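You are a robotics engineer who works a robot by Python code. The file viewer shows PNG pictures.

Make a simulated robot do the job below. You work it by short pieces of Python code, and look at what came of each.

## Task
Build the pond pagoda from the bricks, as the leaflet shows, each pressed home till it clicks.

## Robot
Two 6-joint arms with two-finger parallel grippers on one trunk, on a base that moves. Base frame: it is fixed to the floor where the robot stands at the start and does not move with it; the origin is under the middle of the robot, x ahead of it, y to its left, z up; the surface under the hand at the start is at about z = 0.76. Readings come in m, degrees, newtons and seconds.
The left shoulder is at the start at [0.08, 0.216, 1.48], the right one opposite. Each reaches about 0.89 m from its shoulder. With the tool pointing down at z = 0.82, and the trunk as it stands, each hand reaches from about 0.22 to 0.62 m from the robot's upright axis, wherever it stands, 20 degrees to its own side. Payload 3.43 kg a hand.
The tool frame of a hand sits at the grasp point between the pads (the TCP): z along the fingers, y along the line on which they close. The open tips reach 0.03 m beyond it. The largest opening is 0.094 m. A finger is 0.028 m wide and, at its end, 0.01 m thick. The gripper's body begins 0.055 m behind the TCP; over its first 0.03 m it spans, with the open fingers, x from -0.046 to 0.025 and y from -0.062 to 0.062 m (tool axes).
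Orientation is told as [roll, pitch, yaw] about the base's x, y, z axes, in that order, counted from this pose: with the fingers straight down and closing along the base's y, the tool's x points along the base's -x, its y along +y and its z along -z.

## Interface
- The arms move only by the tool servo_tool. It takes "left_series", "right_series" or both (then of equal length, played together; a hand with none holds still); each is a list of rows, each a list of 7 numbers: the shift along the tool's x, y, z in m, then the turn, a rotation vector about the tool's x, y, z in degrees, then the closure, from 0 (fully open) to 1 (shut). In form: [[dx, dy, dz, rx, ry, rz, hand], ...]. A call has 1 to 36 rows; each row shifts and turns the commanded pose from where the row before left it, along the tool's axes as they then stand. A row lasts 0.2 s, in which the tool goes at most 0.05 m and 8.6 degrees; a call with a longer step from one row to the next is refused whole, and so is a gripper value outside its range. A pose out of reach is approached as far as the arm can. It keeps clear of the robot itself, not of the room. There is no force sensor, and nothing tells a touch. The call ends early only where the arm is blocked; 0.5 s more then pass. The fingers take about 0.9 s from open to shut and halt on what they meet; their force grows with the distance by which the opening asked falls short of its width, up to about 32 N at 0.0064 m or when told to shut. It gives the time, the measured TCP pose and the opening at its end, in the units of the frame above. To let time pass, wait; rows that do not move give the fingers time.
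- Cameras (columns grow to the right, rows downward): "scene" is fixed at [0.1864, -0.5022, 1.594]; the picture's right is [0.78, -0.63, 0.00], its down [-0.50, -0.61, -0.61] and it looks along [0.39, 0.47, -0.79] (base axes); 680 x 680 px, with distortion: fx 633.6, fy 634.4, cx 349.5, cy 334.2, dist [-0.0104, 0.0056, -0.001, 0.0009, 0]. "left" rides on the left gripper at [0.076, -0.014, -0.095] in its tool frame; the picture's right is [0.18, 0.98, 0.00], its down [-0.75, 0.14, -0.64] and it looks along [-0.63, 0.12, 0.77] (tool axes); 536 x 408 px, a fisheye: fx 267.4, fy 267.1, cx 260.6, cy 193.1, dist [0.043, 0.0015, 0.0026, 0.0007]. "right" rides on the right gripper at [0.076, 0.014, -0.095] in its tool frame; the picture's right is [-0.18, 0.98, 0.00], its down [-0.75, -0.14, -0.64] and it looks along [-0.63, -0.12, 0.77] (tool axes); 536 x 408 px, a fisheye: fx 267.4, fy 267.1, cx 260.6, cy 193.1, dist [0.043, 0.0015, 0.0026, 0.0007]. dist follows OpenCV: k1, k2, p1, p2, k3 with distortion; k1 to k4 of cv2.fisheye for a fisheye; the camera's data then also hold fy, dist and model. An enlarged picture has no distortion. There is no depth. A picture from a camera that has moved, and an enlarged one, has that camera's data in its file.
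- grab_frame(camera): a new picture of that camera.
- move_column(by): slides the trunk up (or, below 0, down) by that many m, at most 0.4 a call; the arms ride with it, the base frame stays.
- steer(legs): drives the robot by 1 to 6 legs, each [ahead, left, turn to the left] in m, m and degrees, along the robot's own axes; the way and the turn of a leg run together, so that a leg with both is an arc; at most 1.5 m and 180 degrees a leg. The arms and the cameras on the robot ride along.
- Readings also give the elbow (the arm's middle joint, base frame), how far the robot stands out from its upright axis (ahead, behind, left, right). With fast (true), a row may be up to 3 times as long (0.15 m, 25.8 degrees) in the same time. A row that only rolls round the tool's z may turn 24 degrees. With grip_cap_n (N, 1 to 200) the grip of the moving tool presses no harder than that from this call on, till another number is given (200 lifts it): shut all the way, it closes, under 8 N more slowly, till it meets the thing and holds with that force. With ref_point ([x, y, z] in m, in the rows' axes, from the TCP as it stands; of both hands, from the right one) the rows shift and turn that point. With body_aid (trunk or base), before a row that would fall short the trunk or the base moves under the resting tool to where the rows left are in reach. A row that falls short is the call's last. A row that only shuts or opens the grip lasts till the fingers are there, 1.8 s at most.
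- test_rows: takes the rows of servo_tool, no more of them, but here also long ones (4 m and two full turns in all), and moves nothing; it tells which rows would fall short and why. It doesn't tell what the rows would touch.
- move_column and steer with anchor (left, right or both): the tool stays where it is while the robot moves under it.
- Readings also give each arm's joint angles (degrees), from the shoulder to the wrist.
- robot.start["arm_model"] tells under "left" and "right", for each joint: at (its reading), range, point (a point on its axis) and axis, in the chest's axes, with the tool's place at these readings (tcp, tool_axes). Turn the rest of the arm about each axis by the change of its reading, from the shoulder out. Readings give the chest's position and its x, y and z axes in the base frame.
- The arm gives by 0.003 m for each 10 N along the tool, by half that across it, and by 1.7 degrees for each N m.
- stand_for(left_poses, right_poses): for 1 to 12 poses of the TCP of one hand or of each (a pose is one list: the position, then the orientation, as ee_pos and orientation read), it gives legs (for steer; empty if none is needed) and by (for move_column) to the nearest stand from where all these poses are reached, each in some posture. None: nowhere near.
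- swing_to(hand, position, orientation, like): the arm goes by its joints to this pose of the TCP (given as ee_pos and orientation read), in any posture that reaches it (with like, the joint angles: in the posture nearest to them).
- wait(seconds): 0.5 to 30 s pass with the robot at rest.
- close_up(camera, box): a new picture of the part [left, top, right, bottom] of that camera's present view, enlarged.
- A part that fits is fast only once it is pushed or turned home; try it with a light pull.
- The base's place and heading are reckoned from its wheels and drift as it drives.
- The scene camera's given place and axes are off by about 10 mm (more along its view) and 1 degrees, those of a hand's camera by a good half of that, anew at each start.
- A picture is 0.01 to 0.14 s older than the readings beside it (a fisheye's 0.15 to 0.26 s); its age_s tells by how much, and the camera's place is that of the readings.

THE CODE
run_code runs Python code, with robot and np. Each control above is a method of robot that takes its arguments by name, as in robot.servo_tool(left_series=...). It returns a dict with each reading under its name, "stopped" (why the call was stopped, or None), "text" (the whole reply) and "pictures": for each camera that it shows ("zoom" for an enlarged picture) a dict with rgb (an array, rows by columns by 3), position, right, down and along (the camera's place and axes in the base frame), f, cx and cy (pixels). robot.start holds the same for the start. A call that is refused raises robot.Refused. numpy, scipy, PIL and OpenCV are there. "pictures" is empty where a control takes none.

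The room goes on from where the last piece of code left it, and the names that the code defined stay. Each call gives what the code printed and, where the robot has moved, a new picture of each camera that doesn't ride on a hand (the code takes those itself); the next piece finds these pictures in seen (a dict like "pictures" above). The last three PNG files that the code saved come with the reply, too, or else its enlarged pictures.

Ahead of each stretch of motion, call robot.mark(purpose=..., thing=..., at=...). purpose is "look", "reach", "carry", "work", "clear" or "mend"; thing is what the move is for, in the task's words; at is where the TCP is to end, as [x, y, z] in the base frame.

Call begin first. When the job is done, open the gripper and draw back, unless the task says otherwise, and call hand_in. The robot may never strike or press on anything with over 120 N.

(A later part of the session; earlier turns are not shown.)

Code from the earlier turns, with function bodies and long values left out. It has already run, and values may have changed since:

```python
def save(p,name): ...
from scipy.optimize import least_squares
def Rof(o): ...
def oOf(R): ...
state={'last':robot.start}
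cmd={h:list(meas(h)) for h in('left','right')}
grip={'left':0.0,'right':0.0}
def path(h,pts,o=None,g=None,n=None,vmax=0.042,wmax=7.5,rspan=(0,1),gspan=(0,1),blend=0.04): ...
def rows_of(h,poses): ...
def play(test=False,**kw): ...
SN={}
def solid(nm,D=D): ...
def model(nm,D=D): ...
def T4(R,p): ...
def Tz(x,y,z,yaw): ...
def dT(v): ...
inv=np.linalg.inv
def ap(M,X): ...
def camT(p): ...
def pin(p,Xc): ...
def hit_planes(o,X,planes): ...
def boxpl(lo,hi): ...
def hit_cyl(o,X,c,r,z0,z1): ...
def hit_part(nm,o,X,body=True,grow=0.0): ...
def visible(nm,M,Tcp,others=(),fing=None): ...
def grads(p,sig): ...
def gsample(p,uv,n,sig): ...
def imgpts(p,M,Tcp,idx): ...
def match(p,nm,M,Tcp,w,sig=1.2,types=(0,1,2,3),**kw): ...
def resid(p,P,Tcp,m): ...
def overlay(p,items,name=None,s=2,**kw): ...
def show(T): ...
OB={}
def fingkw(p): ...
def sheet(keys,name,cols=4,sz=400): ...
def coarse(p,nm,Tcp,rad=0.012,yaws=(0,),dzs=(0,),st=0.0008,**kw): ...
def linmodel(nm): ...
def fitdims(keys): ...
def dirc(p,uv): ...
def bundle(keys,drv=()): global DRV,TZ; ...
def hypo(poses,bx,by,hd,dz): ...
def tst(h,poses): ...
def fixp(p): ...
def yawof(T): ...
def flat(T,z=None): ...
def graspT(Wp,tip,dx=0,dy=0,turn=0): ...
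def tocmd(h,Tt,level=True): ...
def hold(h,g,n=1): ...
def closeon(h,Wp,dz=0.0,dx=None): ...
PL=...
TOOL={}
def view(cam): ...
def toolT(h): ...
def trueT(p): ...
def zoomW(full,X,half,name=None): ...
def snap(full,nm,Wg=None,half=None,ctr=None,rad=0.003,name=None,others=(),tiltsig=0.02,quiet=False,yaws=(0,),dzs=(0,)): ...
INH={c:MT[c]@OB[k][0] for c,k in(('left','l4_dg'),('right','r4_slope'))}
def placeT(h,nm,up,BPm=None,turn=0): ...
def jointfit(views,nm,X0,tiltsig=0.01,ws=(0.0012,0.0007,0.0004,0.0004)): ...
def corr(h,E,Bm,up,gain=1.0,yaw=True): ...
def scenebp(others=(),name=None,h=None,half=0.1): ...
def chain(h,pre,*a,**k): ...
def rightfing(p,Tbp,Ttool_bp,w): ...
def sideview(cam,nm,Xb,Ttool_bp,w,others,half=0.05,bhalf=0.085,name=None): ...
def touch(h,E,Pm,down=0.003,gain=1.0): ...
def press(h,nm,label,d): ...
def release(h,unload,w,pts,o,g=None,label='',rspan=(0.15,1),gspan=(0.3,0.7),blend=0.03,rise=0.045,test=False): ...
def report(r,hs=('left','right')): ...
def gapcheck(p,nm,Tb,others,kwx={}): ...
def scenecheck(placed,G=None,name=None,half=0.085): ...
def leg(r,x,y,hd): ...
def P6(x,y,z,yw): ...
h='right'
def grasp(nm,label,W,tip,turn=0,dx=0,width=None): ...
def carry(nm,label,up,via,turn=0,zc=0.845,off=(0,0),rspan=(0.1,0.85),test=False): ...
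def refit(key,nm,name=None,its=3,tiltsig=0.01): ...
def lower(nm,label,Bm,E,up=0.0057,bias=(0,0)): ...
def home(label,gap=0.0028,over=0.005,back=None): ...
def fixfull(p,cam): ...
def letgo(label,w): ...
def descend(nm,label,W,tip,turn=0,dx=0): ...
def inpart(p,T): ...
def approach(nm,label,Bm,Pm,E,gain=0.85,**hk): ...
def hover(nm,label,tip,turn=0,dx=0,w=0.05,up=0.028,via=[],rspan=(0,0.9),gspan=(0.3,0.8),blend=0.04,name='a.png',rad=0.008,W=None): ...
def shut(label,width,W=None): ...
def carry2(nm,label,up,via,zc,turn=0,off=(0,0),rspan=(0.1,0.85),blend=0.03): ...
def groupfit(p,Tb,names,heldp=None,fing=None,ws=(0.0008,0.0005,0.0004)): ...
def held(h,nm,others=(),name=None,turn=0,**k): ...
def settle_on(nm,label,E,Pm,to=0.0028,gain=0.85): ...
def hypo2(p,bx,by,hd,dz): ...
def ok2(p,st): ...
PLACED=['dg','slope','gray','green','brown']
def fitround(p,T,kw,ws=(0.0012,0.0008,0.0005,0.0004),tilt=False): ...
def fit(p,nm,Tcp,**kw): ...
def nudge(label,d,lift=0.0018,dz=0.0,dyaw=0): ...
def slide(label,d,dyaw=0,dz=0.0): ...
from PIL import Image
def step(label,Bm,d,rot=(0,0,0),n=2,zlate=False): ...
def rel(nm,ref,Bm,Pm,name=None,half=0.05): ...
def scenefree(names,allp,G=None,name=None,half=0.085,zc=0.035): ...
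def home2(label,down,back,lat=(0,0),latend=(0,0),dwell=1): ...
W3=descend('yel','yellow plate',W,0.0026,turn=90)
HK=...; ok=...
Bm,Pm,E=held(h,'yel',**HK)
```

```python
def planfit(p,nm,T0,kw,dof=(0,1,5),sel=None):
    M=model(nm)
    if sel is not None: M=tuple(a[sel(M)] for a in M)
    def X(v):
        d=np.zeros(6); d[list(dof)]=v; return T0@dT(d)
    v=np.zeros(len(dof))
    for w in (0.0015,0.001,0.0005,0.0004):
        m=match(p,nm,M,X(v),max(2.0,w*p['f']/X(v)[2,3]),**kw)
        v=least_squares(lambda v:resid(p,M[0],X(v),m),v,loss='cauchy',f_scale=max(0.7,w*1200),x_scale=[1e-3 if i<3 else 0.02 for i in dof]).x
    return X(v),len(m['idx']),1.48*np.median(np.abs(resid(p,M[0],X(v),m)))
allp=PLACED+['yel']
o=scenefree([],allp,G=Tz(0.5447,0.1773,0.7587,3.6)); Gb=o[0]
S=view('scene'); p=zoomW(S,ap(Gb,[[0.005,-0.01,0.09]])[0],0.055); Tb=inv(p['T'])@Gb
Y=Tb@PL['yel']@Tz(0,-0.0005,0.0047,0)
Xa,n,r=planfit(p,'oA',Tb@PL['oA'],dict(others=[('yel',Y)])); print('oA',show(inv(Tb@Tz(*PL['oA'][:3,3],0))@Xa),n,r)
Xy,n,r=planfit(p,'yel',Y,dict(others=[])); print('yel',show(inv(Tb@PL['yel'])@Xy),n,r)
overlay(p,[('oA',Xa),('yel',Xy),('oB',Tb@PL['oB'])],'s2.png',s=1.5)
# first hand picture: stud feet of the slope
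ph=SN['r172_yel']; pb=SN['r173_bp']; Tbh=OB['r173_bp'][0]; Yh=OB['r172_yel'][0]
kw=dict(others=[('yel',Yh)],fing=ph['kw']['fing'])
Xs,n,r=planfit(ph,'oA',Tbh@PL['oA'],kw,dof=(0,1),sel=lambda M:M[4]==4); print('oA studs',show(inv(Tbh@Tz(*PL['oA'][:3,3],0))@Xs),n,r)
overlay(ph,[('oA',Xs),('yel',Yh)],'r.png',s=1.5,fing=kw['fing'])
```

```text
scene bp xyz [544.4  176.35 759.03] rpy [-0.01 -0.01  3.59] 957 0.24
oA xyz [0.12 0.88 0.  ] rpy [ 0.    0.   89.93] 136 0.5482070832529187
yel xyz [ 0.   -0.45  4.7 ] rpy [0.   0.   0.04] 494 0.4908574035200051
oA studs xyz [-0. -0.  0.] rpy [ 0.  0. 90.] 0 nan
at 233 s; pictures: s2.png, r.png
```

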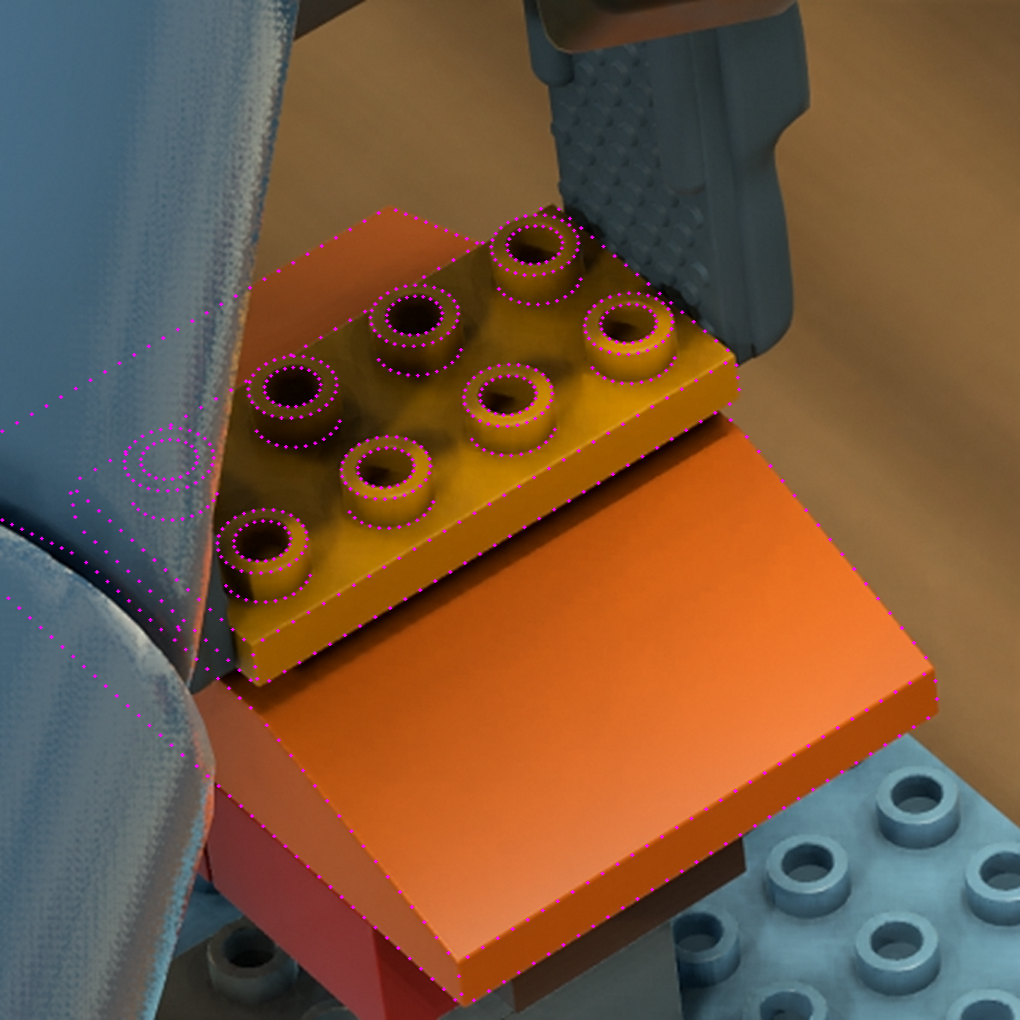

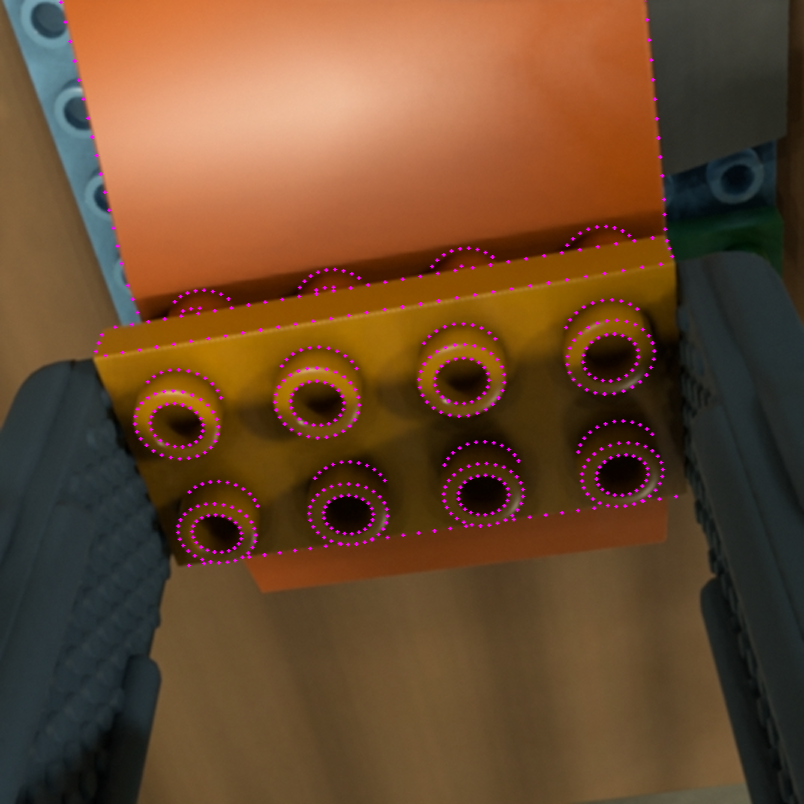

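```python
p0,R=cmd[h]; B=flat(state['seat'])[:3,:3]
ps=[(p0+B@np.array(d)/1000,R,grip[h]) for d in [(0,0.4,-0.4),(0,0.8,-1.0),(0,1.25,-1.4),(0,1.6,-1.9)]]
robot.mark(purpose='work',thing='yellow plate',at=[float(x) for x in ps[-1][0]]); r=play(right=ps)
Bm,Pm,E=held(h,'yel',**HK)
```

```text
right t 234.1 pos [0.5453 0.1789 0.8844] ori [-0.3, 0.3, 93.3] w 0.0631 err mm [ 0.6 -0.9 -0.9] cmd yaw 93.27 q [-26.3, 20.6, 0.0, 83.6, -0.3, -104.2, -46.9] chest [0.0652, 0.0062, 1.3727] [0.0, 0.0001] 0.136
t 234.7 w 0.0631 read-cmd [ 0.2 -1.5 -3.3] [-0.23  0.13 93.38]
in hand xyz [ -0.52  -0.01 -31.67] rpy [  0.17   0.19 -89.99] n 477 rms 0.35
r179_bp xyz [544.96 178.52 760.49] rpy [-0.07 -0.12  3.38] | vs expected xyz [ 0.08 -1.28 -3.83] rpy [-0.07 -0.12 -0.22] n 708 rms 0.18
yel vs seat xyz [0.16 0.53 3.55] rpy [-0.02  0.13  0.01]
  group {'bp': (677, 0.28), 'slope': (39, 0.26), 'oB': (51, 0.4), 'oA': (57, 0.36)}
  => yel vs seat xyz [0.07 0.06 3.68] rpy [0.33 0.08 0.03] | bp xyz [544.98 178.43 760.36] rpy [-0.41 -0.08  3.36]
at 235 s; pictures: scene, h1.png, h2.png
```

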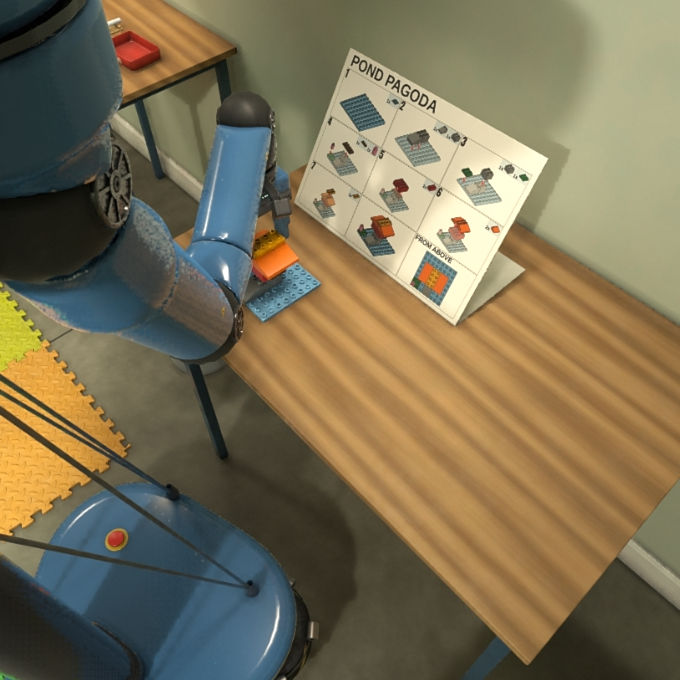

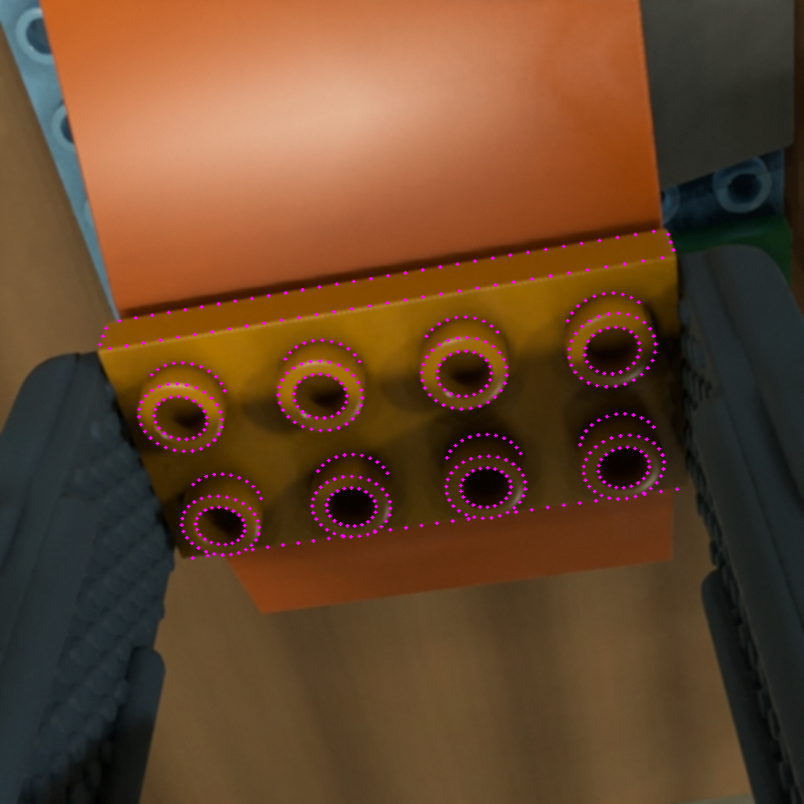

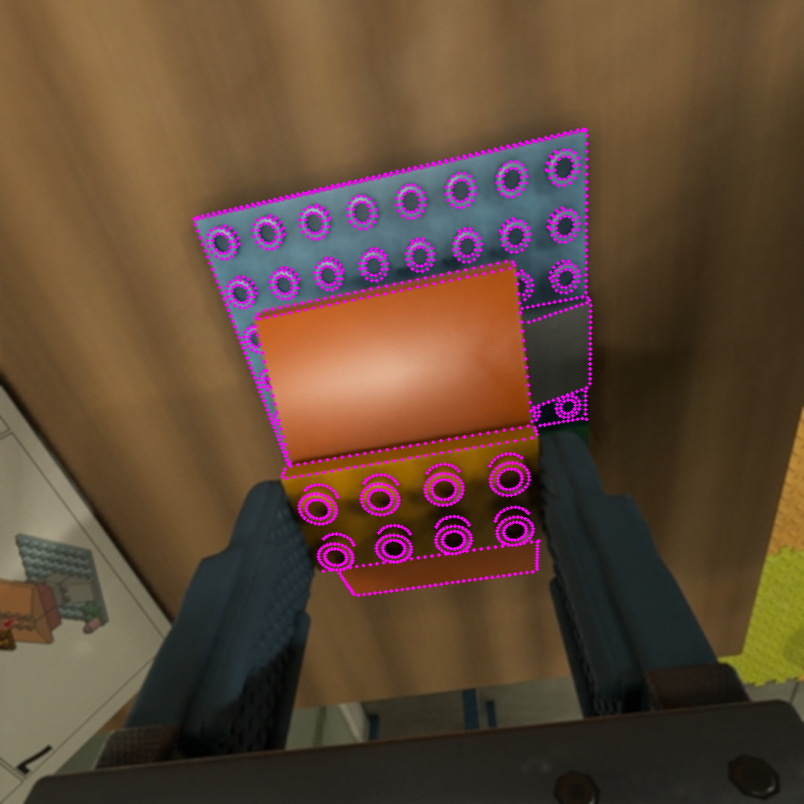

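```python
ok=home2('yellow plate',0.0168,0.014,lat=(-0.0004,-0.0016),latend=(0,-0.0004))
print(ok)
Bm,Pm,E=held(h,'yel',**{**HK,'fixed':False})
S=view('scene'); p=zoomW(S,ap(Gb,[[0.005,-0.01,0.075]])[0],0.055); save(p,'s.png')
```

```text
right t 236.6 pos [0.544  0.1768 0.8818] ori [-0.3, 0.1, 93.4] w 0.0631 err mm [-0.7 -2.6 -0.7] cmd yaw 93.27 q [-26.2, 20.4, 0.0, 83.5, -0.2, -103.6, -47.0] chest [0.0656, 0.0064, 1.3724] [0.0003, 0.0002] 0.136
True
t 237.2 w 0.0631 read-cmd [ 2.1 -2.1 -3.6] [-0.35 -0.03 93.44]
in hand xyz [ -0.53   0.   -31.61] rpy [  0.18   0.25 -90.01] n 475 rms 0.38
r181_bp xyz [545.12 178.18 761.34] rpy [-0.03 -0.08  3.48] | vs expected xyz [ 2.05 -2.36 -3.24] rpy [-0.03 -0.08 -0.12] n 720 rms 0.18
yel vs seat xyz [ 0.01  0.67 -0.05] rpy [ 0.24 -0.02 -0.05]
  group {'bp': (666, 0.28), 'slope': (37, 0.48), 'oB': (56, 0.21), 'oA': (59, 0.26)}
  => yel vs seat xyz [ 0.07 -0.    0.16] rpy [ 0.76  0.03 -0.02] | bp xyz [545.14 178.05 761.14] rpy [-0.54 -0.13  3.45]
at 237 s; pictures: scene, h1.png, h2.png, s.png
```

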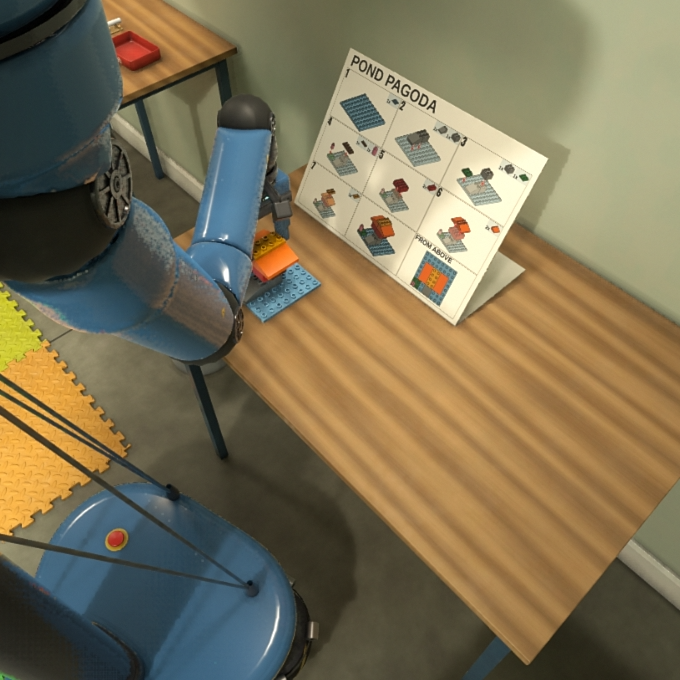

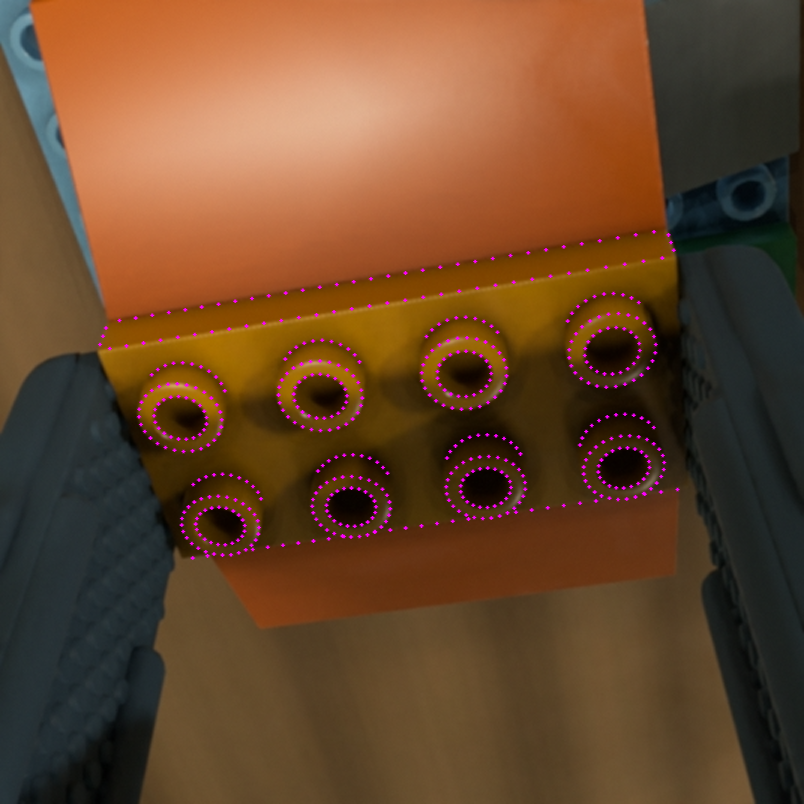

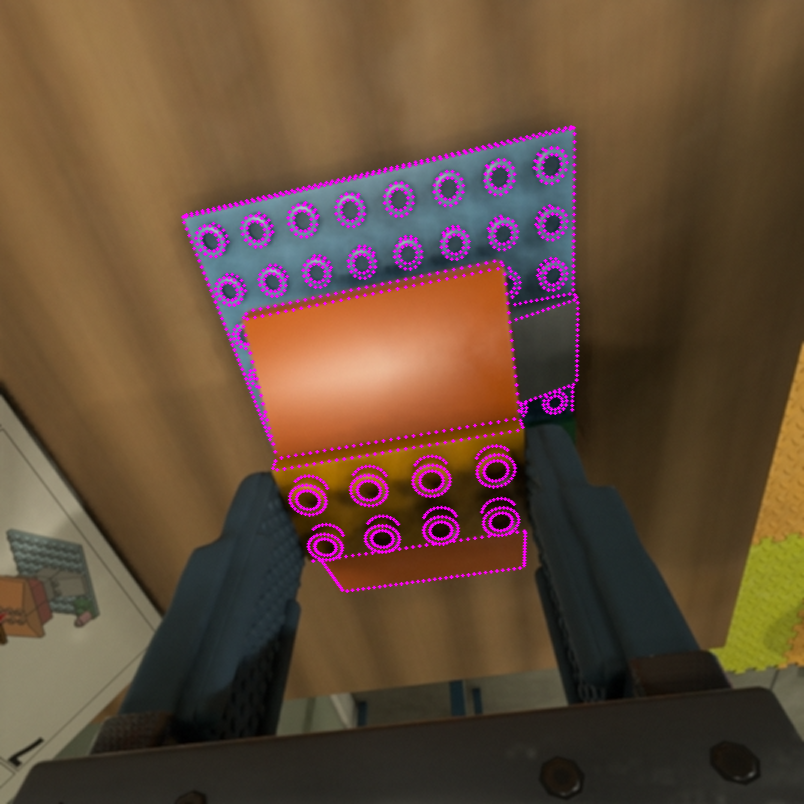

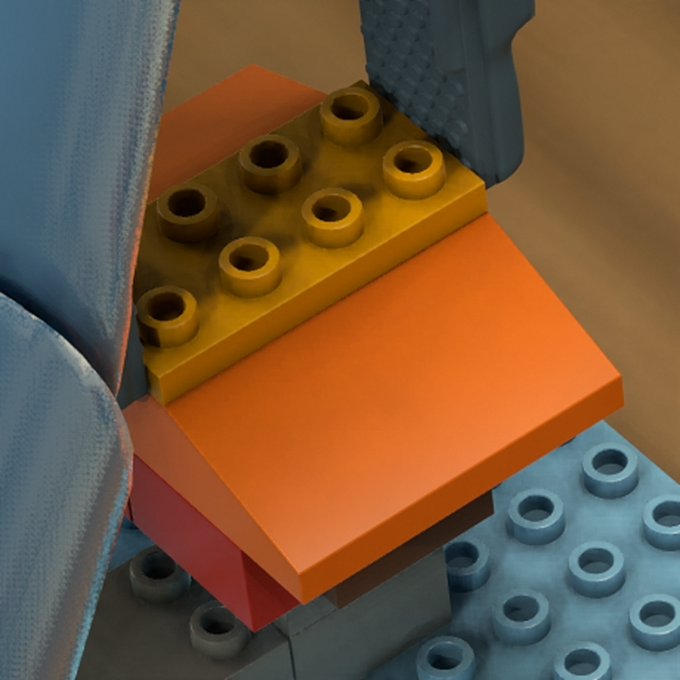

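```python
o=scenefree(['yel','oA','rB'],allp,G=flat(Gb,0.7587),name='s2.png',half=0.09,zc=0.045); Gb=o[0]
S=view('scene'); p=zoomW(S,ap(Gb,[[0.0,-0.01,0.08]])[0],0.055); Tb=inv(p['T'])@Gb
for n in ('yel','oA'):
    kw=dict(others=[(k,Tb@PL[k]) for k in allp if k!=n])
    X,m=fit(p,n,Tb@PL[n]@Tz(0,0,0,0),tiltsig=0.05,**kw); print(n,show(inv(Tb@Tz(*PL[n][:3,3],0))@X),len(m['idx']),round(m['rms'],2))
p=zoomW(S,ap(Gb,[[0.0,-0.02,0.025]])[0],0.04); save(p,'s.png')
```

```text
scene bp xyz [544.52 176.44 759.16] rpy [-0.01 -0.03  3.58] 959 0.22
   yel xyz [-0.27  0.12  0.74] rpy [-0.12  0.06  0.04] 480 0.39
   oA xyz [ 1.04  2.04 -1.58] rpy [-0.27  0.22 89.79] 122 0.2
   rB xyz [-370.08 -616.68  780.68] rpy [ 0.   -0.    0.02] 0 nan
yel xyz [-0.47 -0.2   1.14] rpy [0.04 0.08 0.09] 501 0.41
oA xyz [ 1.13  2.04 -1.84] rpy [-0.3   0.52 89.7 ] 117 0.31
at 237 s; pictures: s2.png, s.png
```

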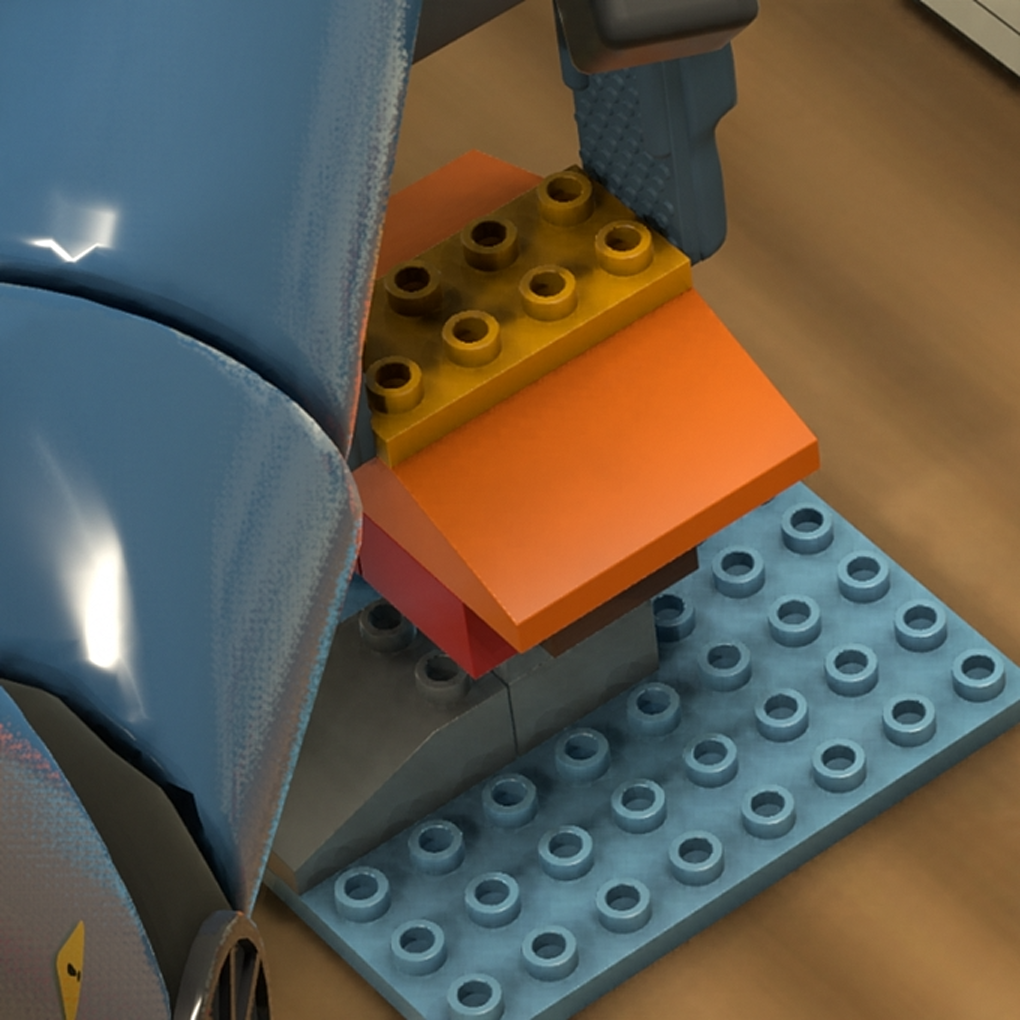

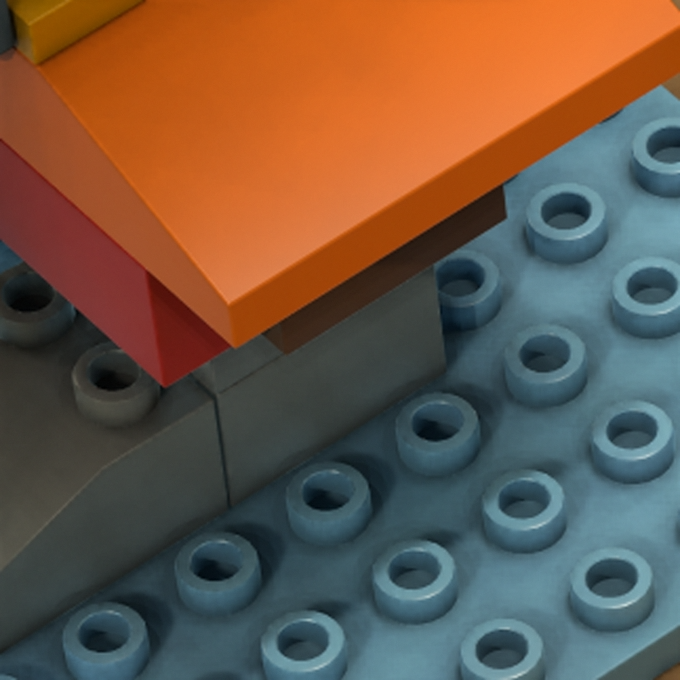

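```python
ok=letgo('yellow plate',0.094)
print(ok)
if ok:
    PLACED.append('yel')
    p0=cmd[h][0].copy(); pe=np.array([0.53,-0.16,0.93])
    ps=path(h,[[p0[0],p0[1],0.922],pe],Rof([0,0,60]),0.0,rspan=(0.25,1.0),blend=0.02)
    t=robot.test_rows(right_series=rows_of(h,ps))['text']; print(t[:200])
    if 'every row' in t:
        robot.mark(purpose='clear',thing='pond pagoda',at=[float(x) for x in pe]); r=play(right=ps)
        Gs=scenecheck(PLACED,G=flat(Gb,0.7587))
        S=view('scene'); p=zoomW(S,ap(Gs,[[0,0,0.04]])[0],0.1); save(p,'s.png')
        p=zoomW(S,ap(Gs,[[-0.032,0.0,0.07]])[0],0.045); save(p,'s2.png')
        p=zoomW(S,ap(Gs,[[-0.04,0.015,0.015]])[0],0.055); save(p,'s3.png')
```

```text
right t 237.9 pos [0.5443 0.177  0.8815] ori [-0.2, 0.2, 93.4] w 0.0942 err mm [-0.4 -2.4 -1. ] cmd yaw 93.27 q [-26.3, 20.5, 0.0, 83.2, -0.2, -103.5, -47.1] chest [0.0655, 0.0063, 1.3727] [0.0002, 0.0002] 0.136
True
right hand would fall short: row 5, 6, 7, 9 (row 5: joint 5 at its end (1 is at the shoulder); short by 0.021 m and 2.0 degrees; the last pose is in reach with the trunk moved by 0.05 m; with body_aid
at 238 s; pictures: scene
```

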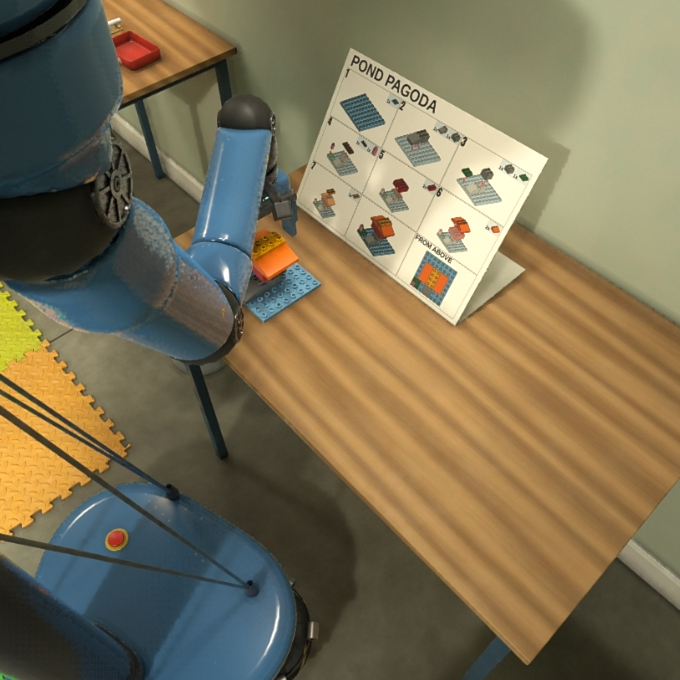

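```python
p0=cmd[h][0].copy(); pe=np.array([0.565,-0.19,0.885])
ps=path(h,[[p0[0],p0[1],0.914],[0.565,0.05,0.905],pe],Rof([0,0,75]),0.0,rspan=(0.3,1.0),blend=0.015)
t=robot.test_rows(right_series=rows_of(h,ps))['text']; print(t[:200]); print(np.array([q[0] for q in ps]).round(3))
if 'every row' in t:
    robot.mark(purpose='clear',thing='pond pagoda',at=[float(x) for x in pe]); r=play(right=ps)
    Gs=scenecheck(PLACED,G=flat(Gb,0.7587))
    S=view('scene'); p=zoomW(S,ap(Gs,[[0,0,0.04]])[0],0.1); save(p,'s.png')
    p=zoomW(S,ap(Gs,[[-0.032,0.0,0.07]])[0],0.045); save(p,'s2.png')
    p=zoomW(S,ap(Gs,[[-0.04,0.015,0.015]])[0],0.055); save(p,'s3.png')
```

```text
every row is in reach
[[ 0.545  0.179  0.895]
 [ 0.547  0.165  0.913]
 [ 0.553  0.126  0.91 ]
 [ 0.559  0.087  0.908]
 [ 0.565  0.048  0.905]
 [ 0.565  0.008  0.902]
 [ 0.565 -0.032  0.898]
 [ 0.565 -0.071  0.895]
 [ 0.565 -0.111  0.892]
 [ 0.565 -0.15   0.888]
 [ 0.565 -0.178  0.886]
 [ 0.565 -0.19   0.885]]
right t 240.7 pos [ 0.5651 -0.1905  0.882 ] ori [0.3, -0.3, 75.4] w 0.0942 err mm [ 0.1 -0.5 -3. ] cmd yaw 75.0 q [24.1, 0.8, 0.0, 109.5, 0.3, -110.6, -79.2] chest [0.0654, 0.0062, 1.3727] [0.0001, 0.0001] 0.136
scene bp xyz [544.64 176.76 758.97] rpy [0.01 0.   3.59] 1046 0.23
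  dg gap 0.05 mm tilt [-0.25  0.05] n 23 rms 0.23
  slope gap 0.15 mm tilt [0.39 0.06] n 175 rms 0.55
gray not seen
  green gap 0.13 mm tilt [-0.   -0.27] n 224 rms 0.37
  brown gap 0.64 mm tilt [0.02 0.11] n 20 rms 0.23
  pink gap 0.23 mm tilt [ 0.54 -0.23] n 67 rms 0.24
  rA gap 0.09 mm tilt [0.08 0.1 ] n 24 rms 0.20
  rB gap 0.29 mm tilt [-0.67 -0.24] n 35 rms 0.60
  oB gap 0.24 mm tilt [-0.26  0.48] n 85 rms 0.18
  oA gap 0.21 mm tilt [-0.1   1.92] n 130 rms 0.39
  yel gap 0.53 mm tilt [-0.91 -0.42] n 518 rms 0.82
at 241 s; pictures: scene, s.png, s2.png, s3.png
```

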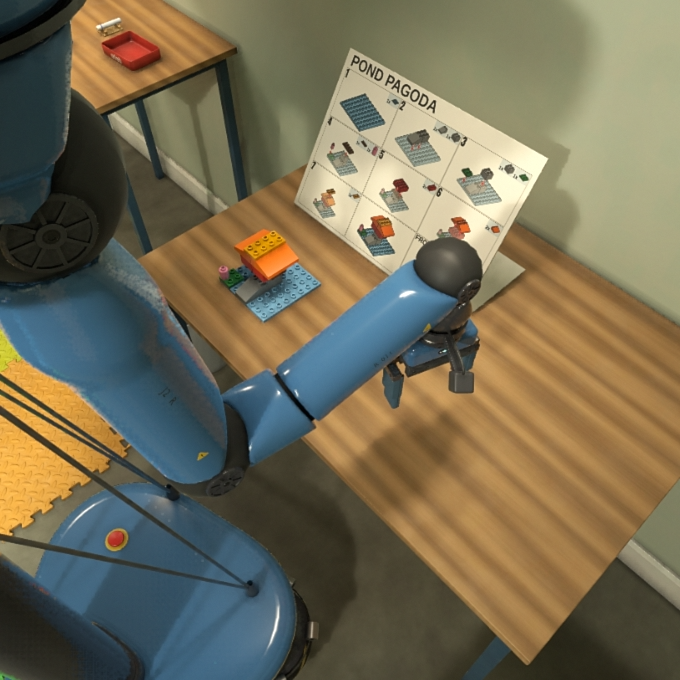

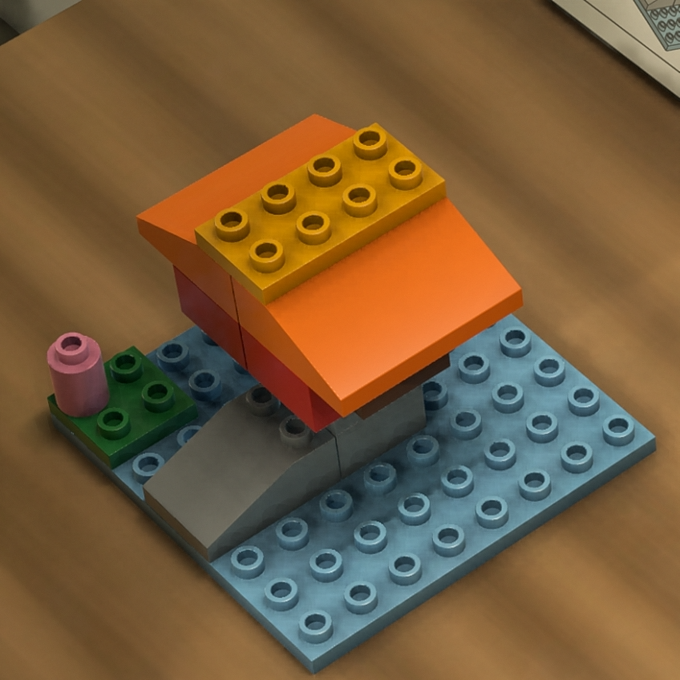

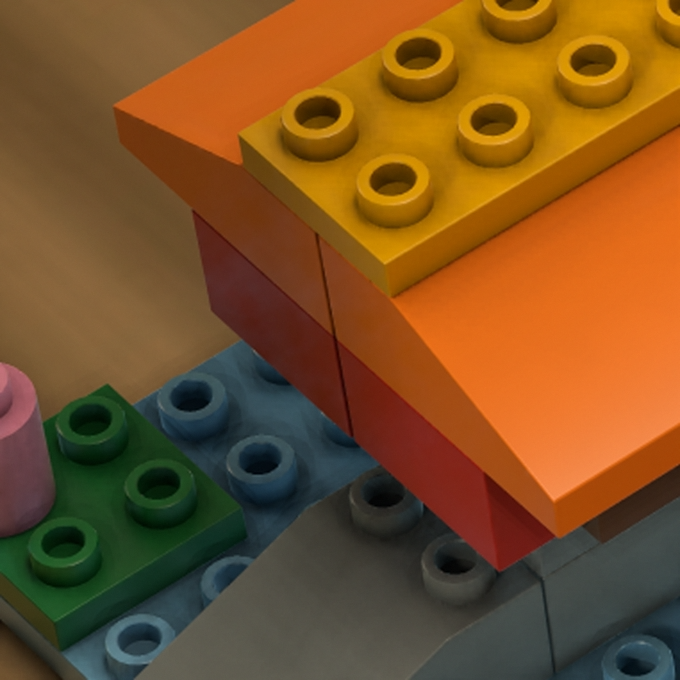

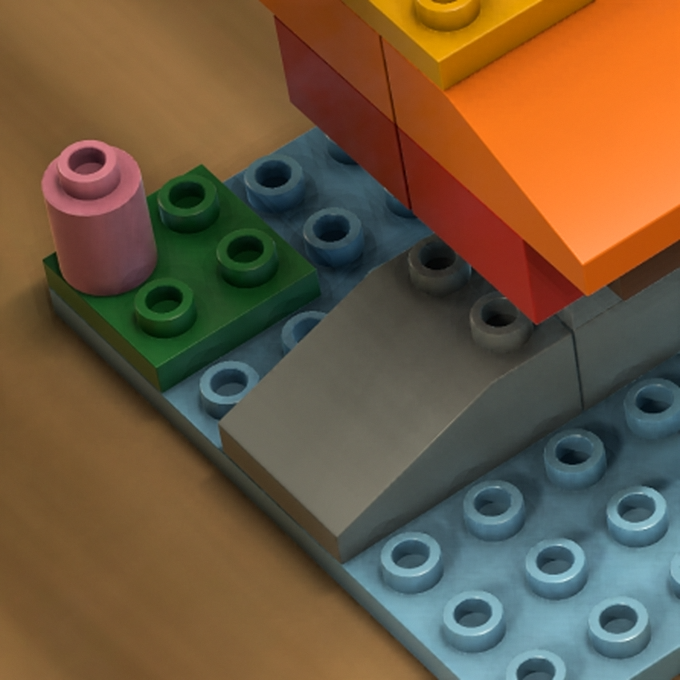

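```python
S=view('scene'); p=zoomW(S,ap(Gs,[[-0.005,-0.016,0.02]])[0],0.03); 
im=Image.fromarray(p['rgb']) if 'rgb' in p else None
from PIL import ImageEnhance
save(p,'s.png'); im=Image.open('s.png'); ImageEnhance.Contrast(ImageEnhance.Brightness(im).enhance(1.6)).enhance(1.3).save('s.png')
z=robot.close_up(camera='scene',box=[280,40,560,330])['pictures']['zoom']; Image.fromarray(z['rgb']).save('lf.png')
Rv=view('right'); Image.fromarray(Rv['rgb']).save('r0.png')
```

```text
at 241 s; pictures: s.png, lf.png, r0.png
```

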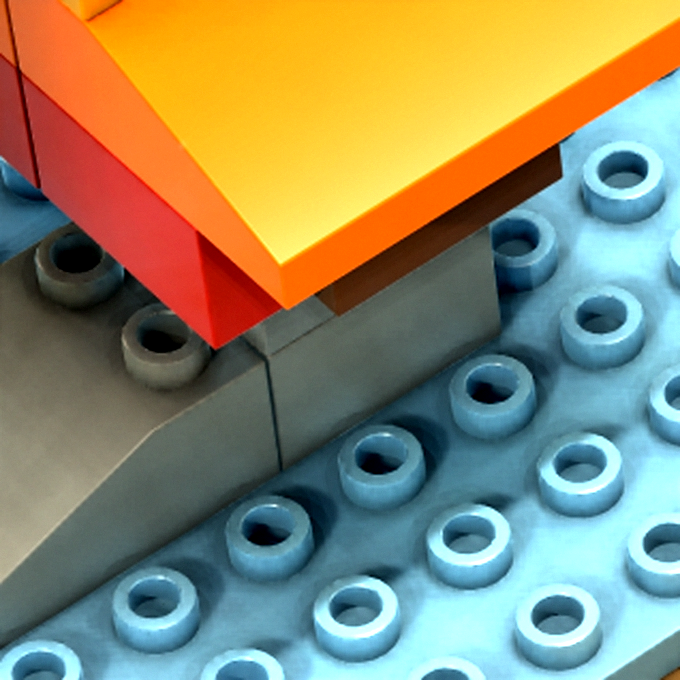

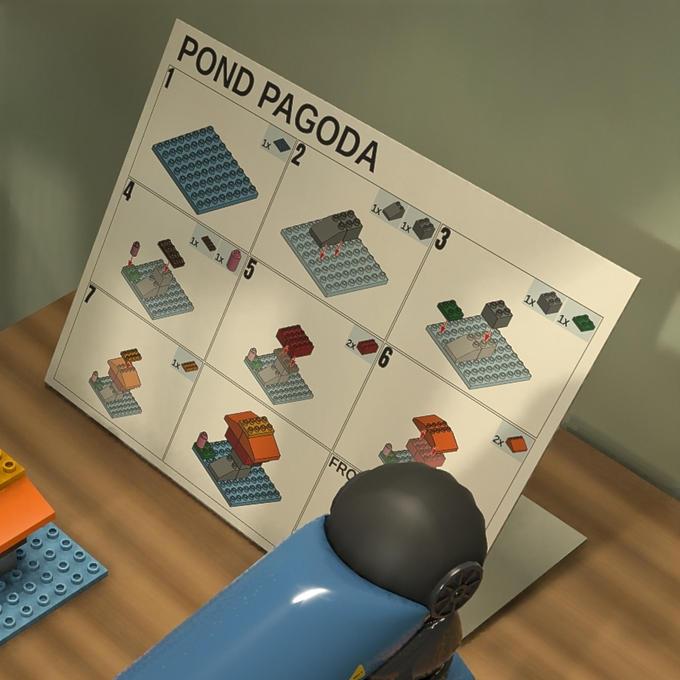

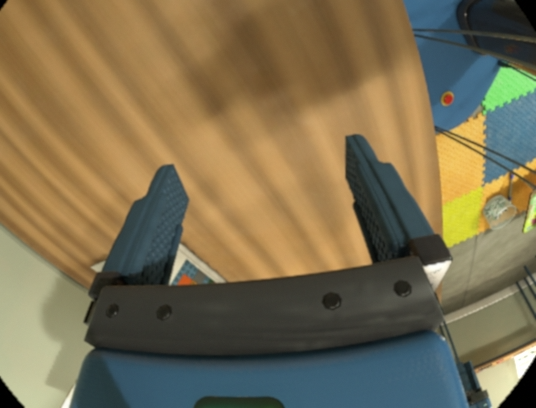

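Request:
hand_in()

```text
Handed in.
```

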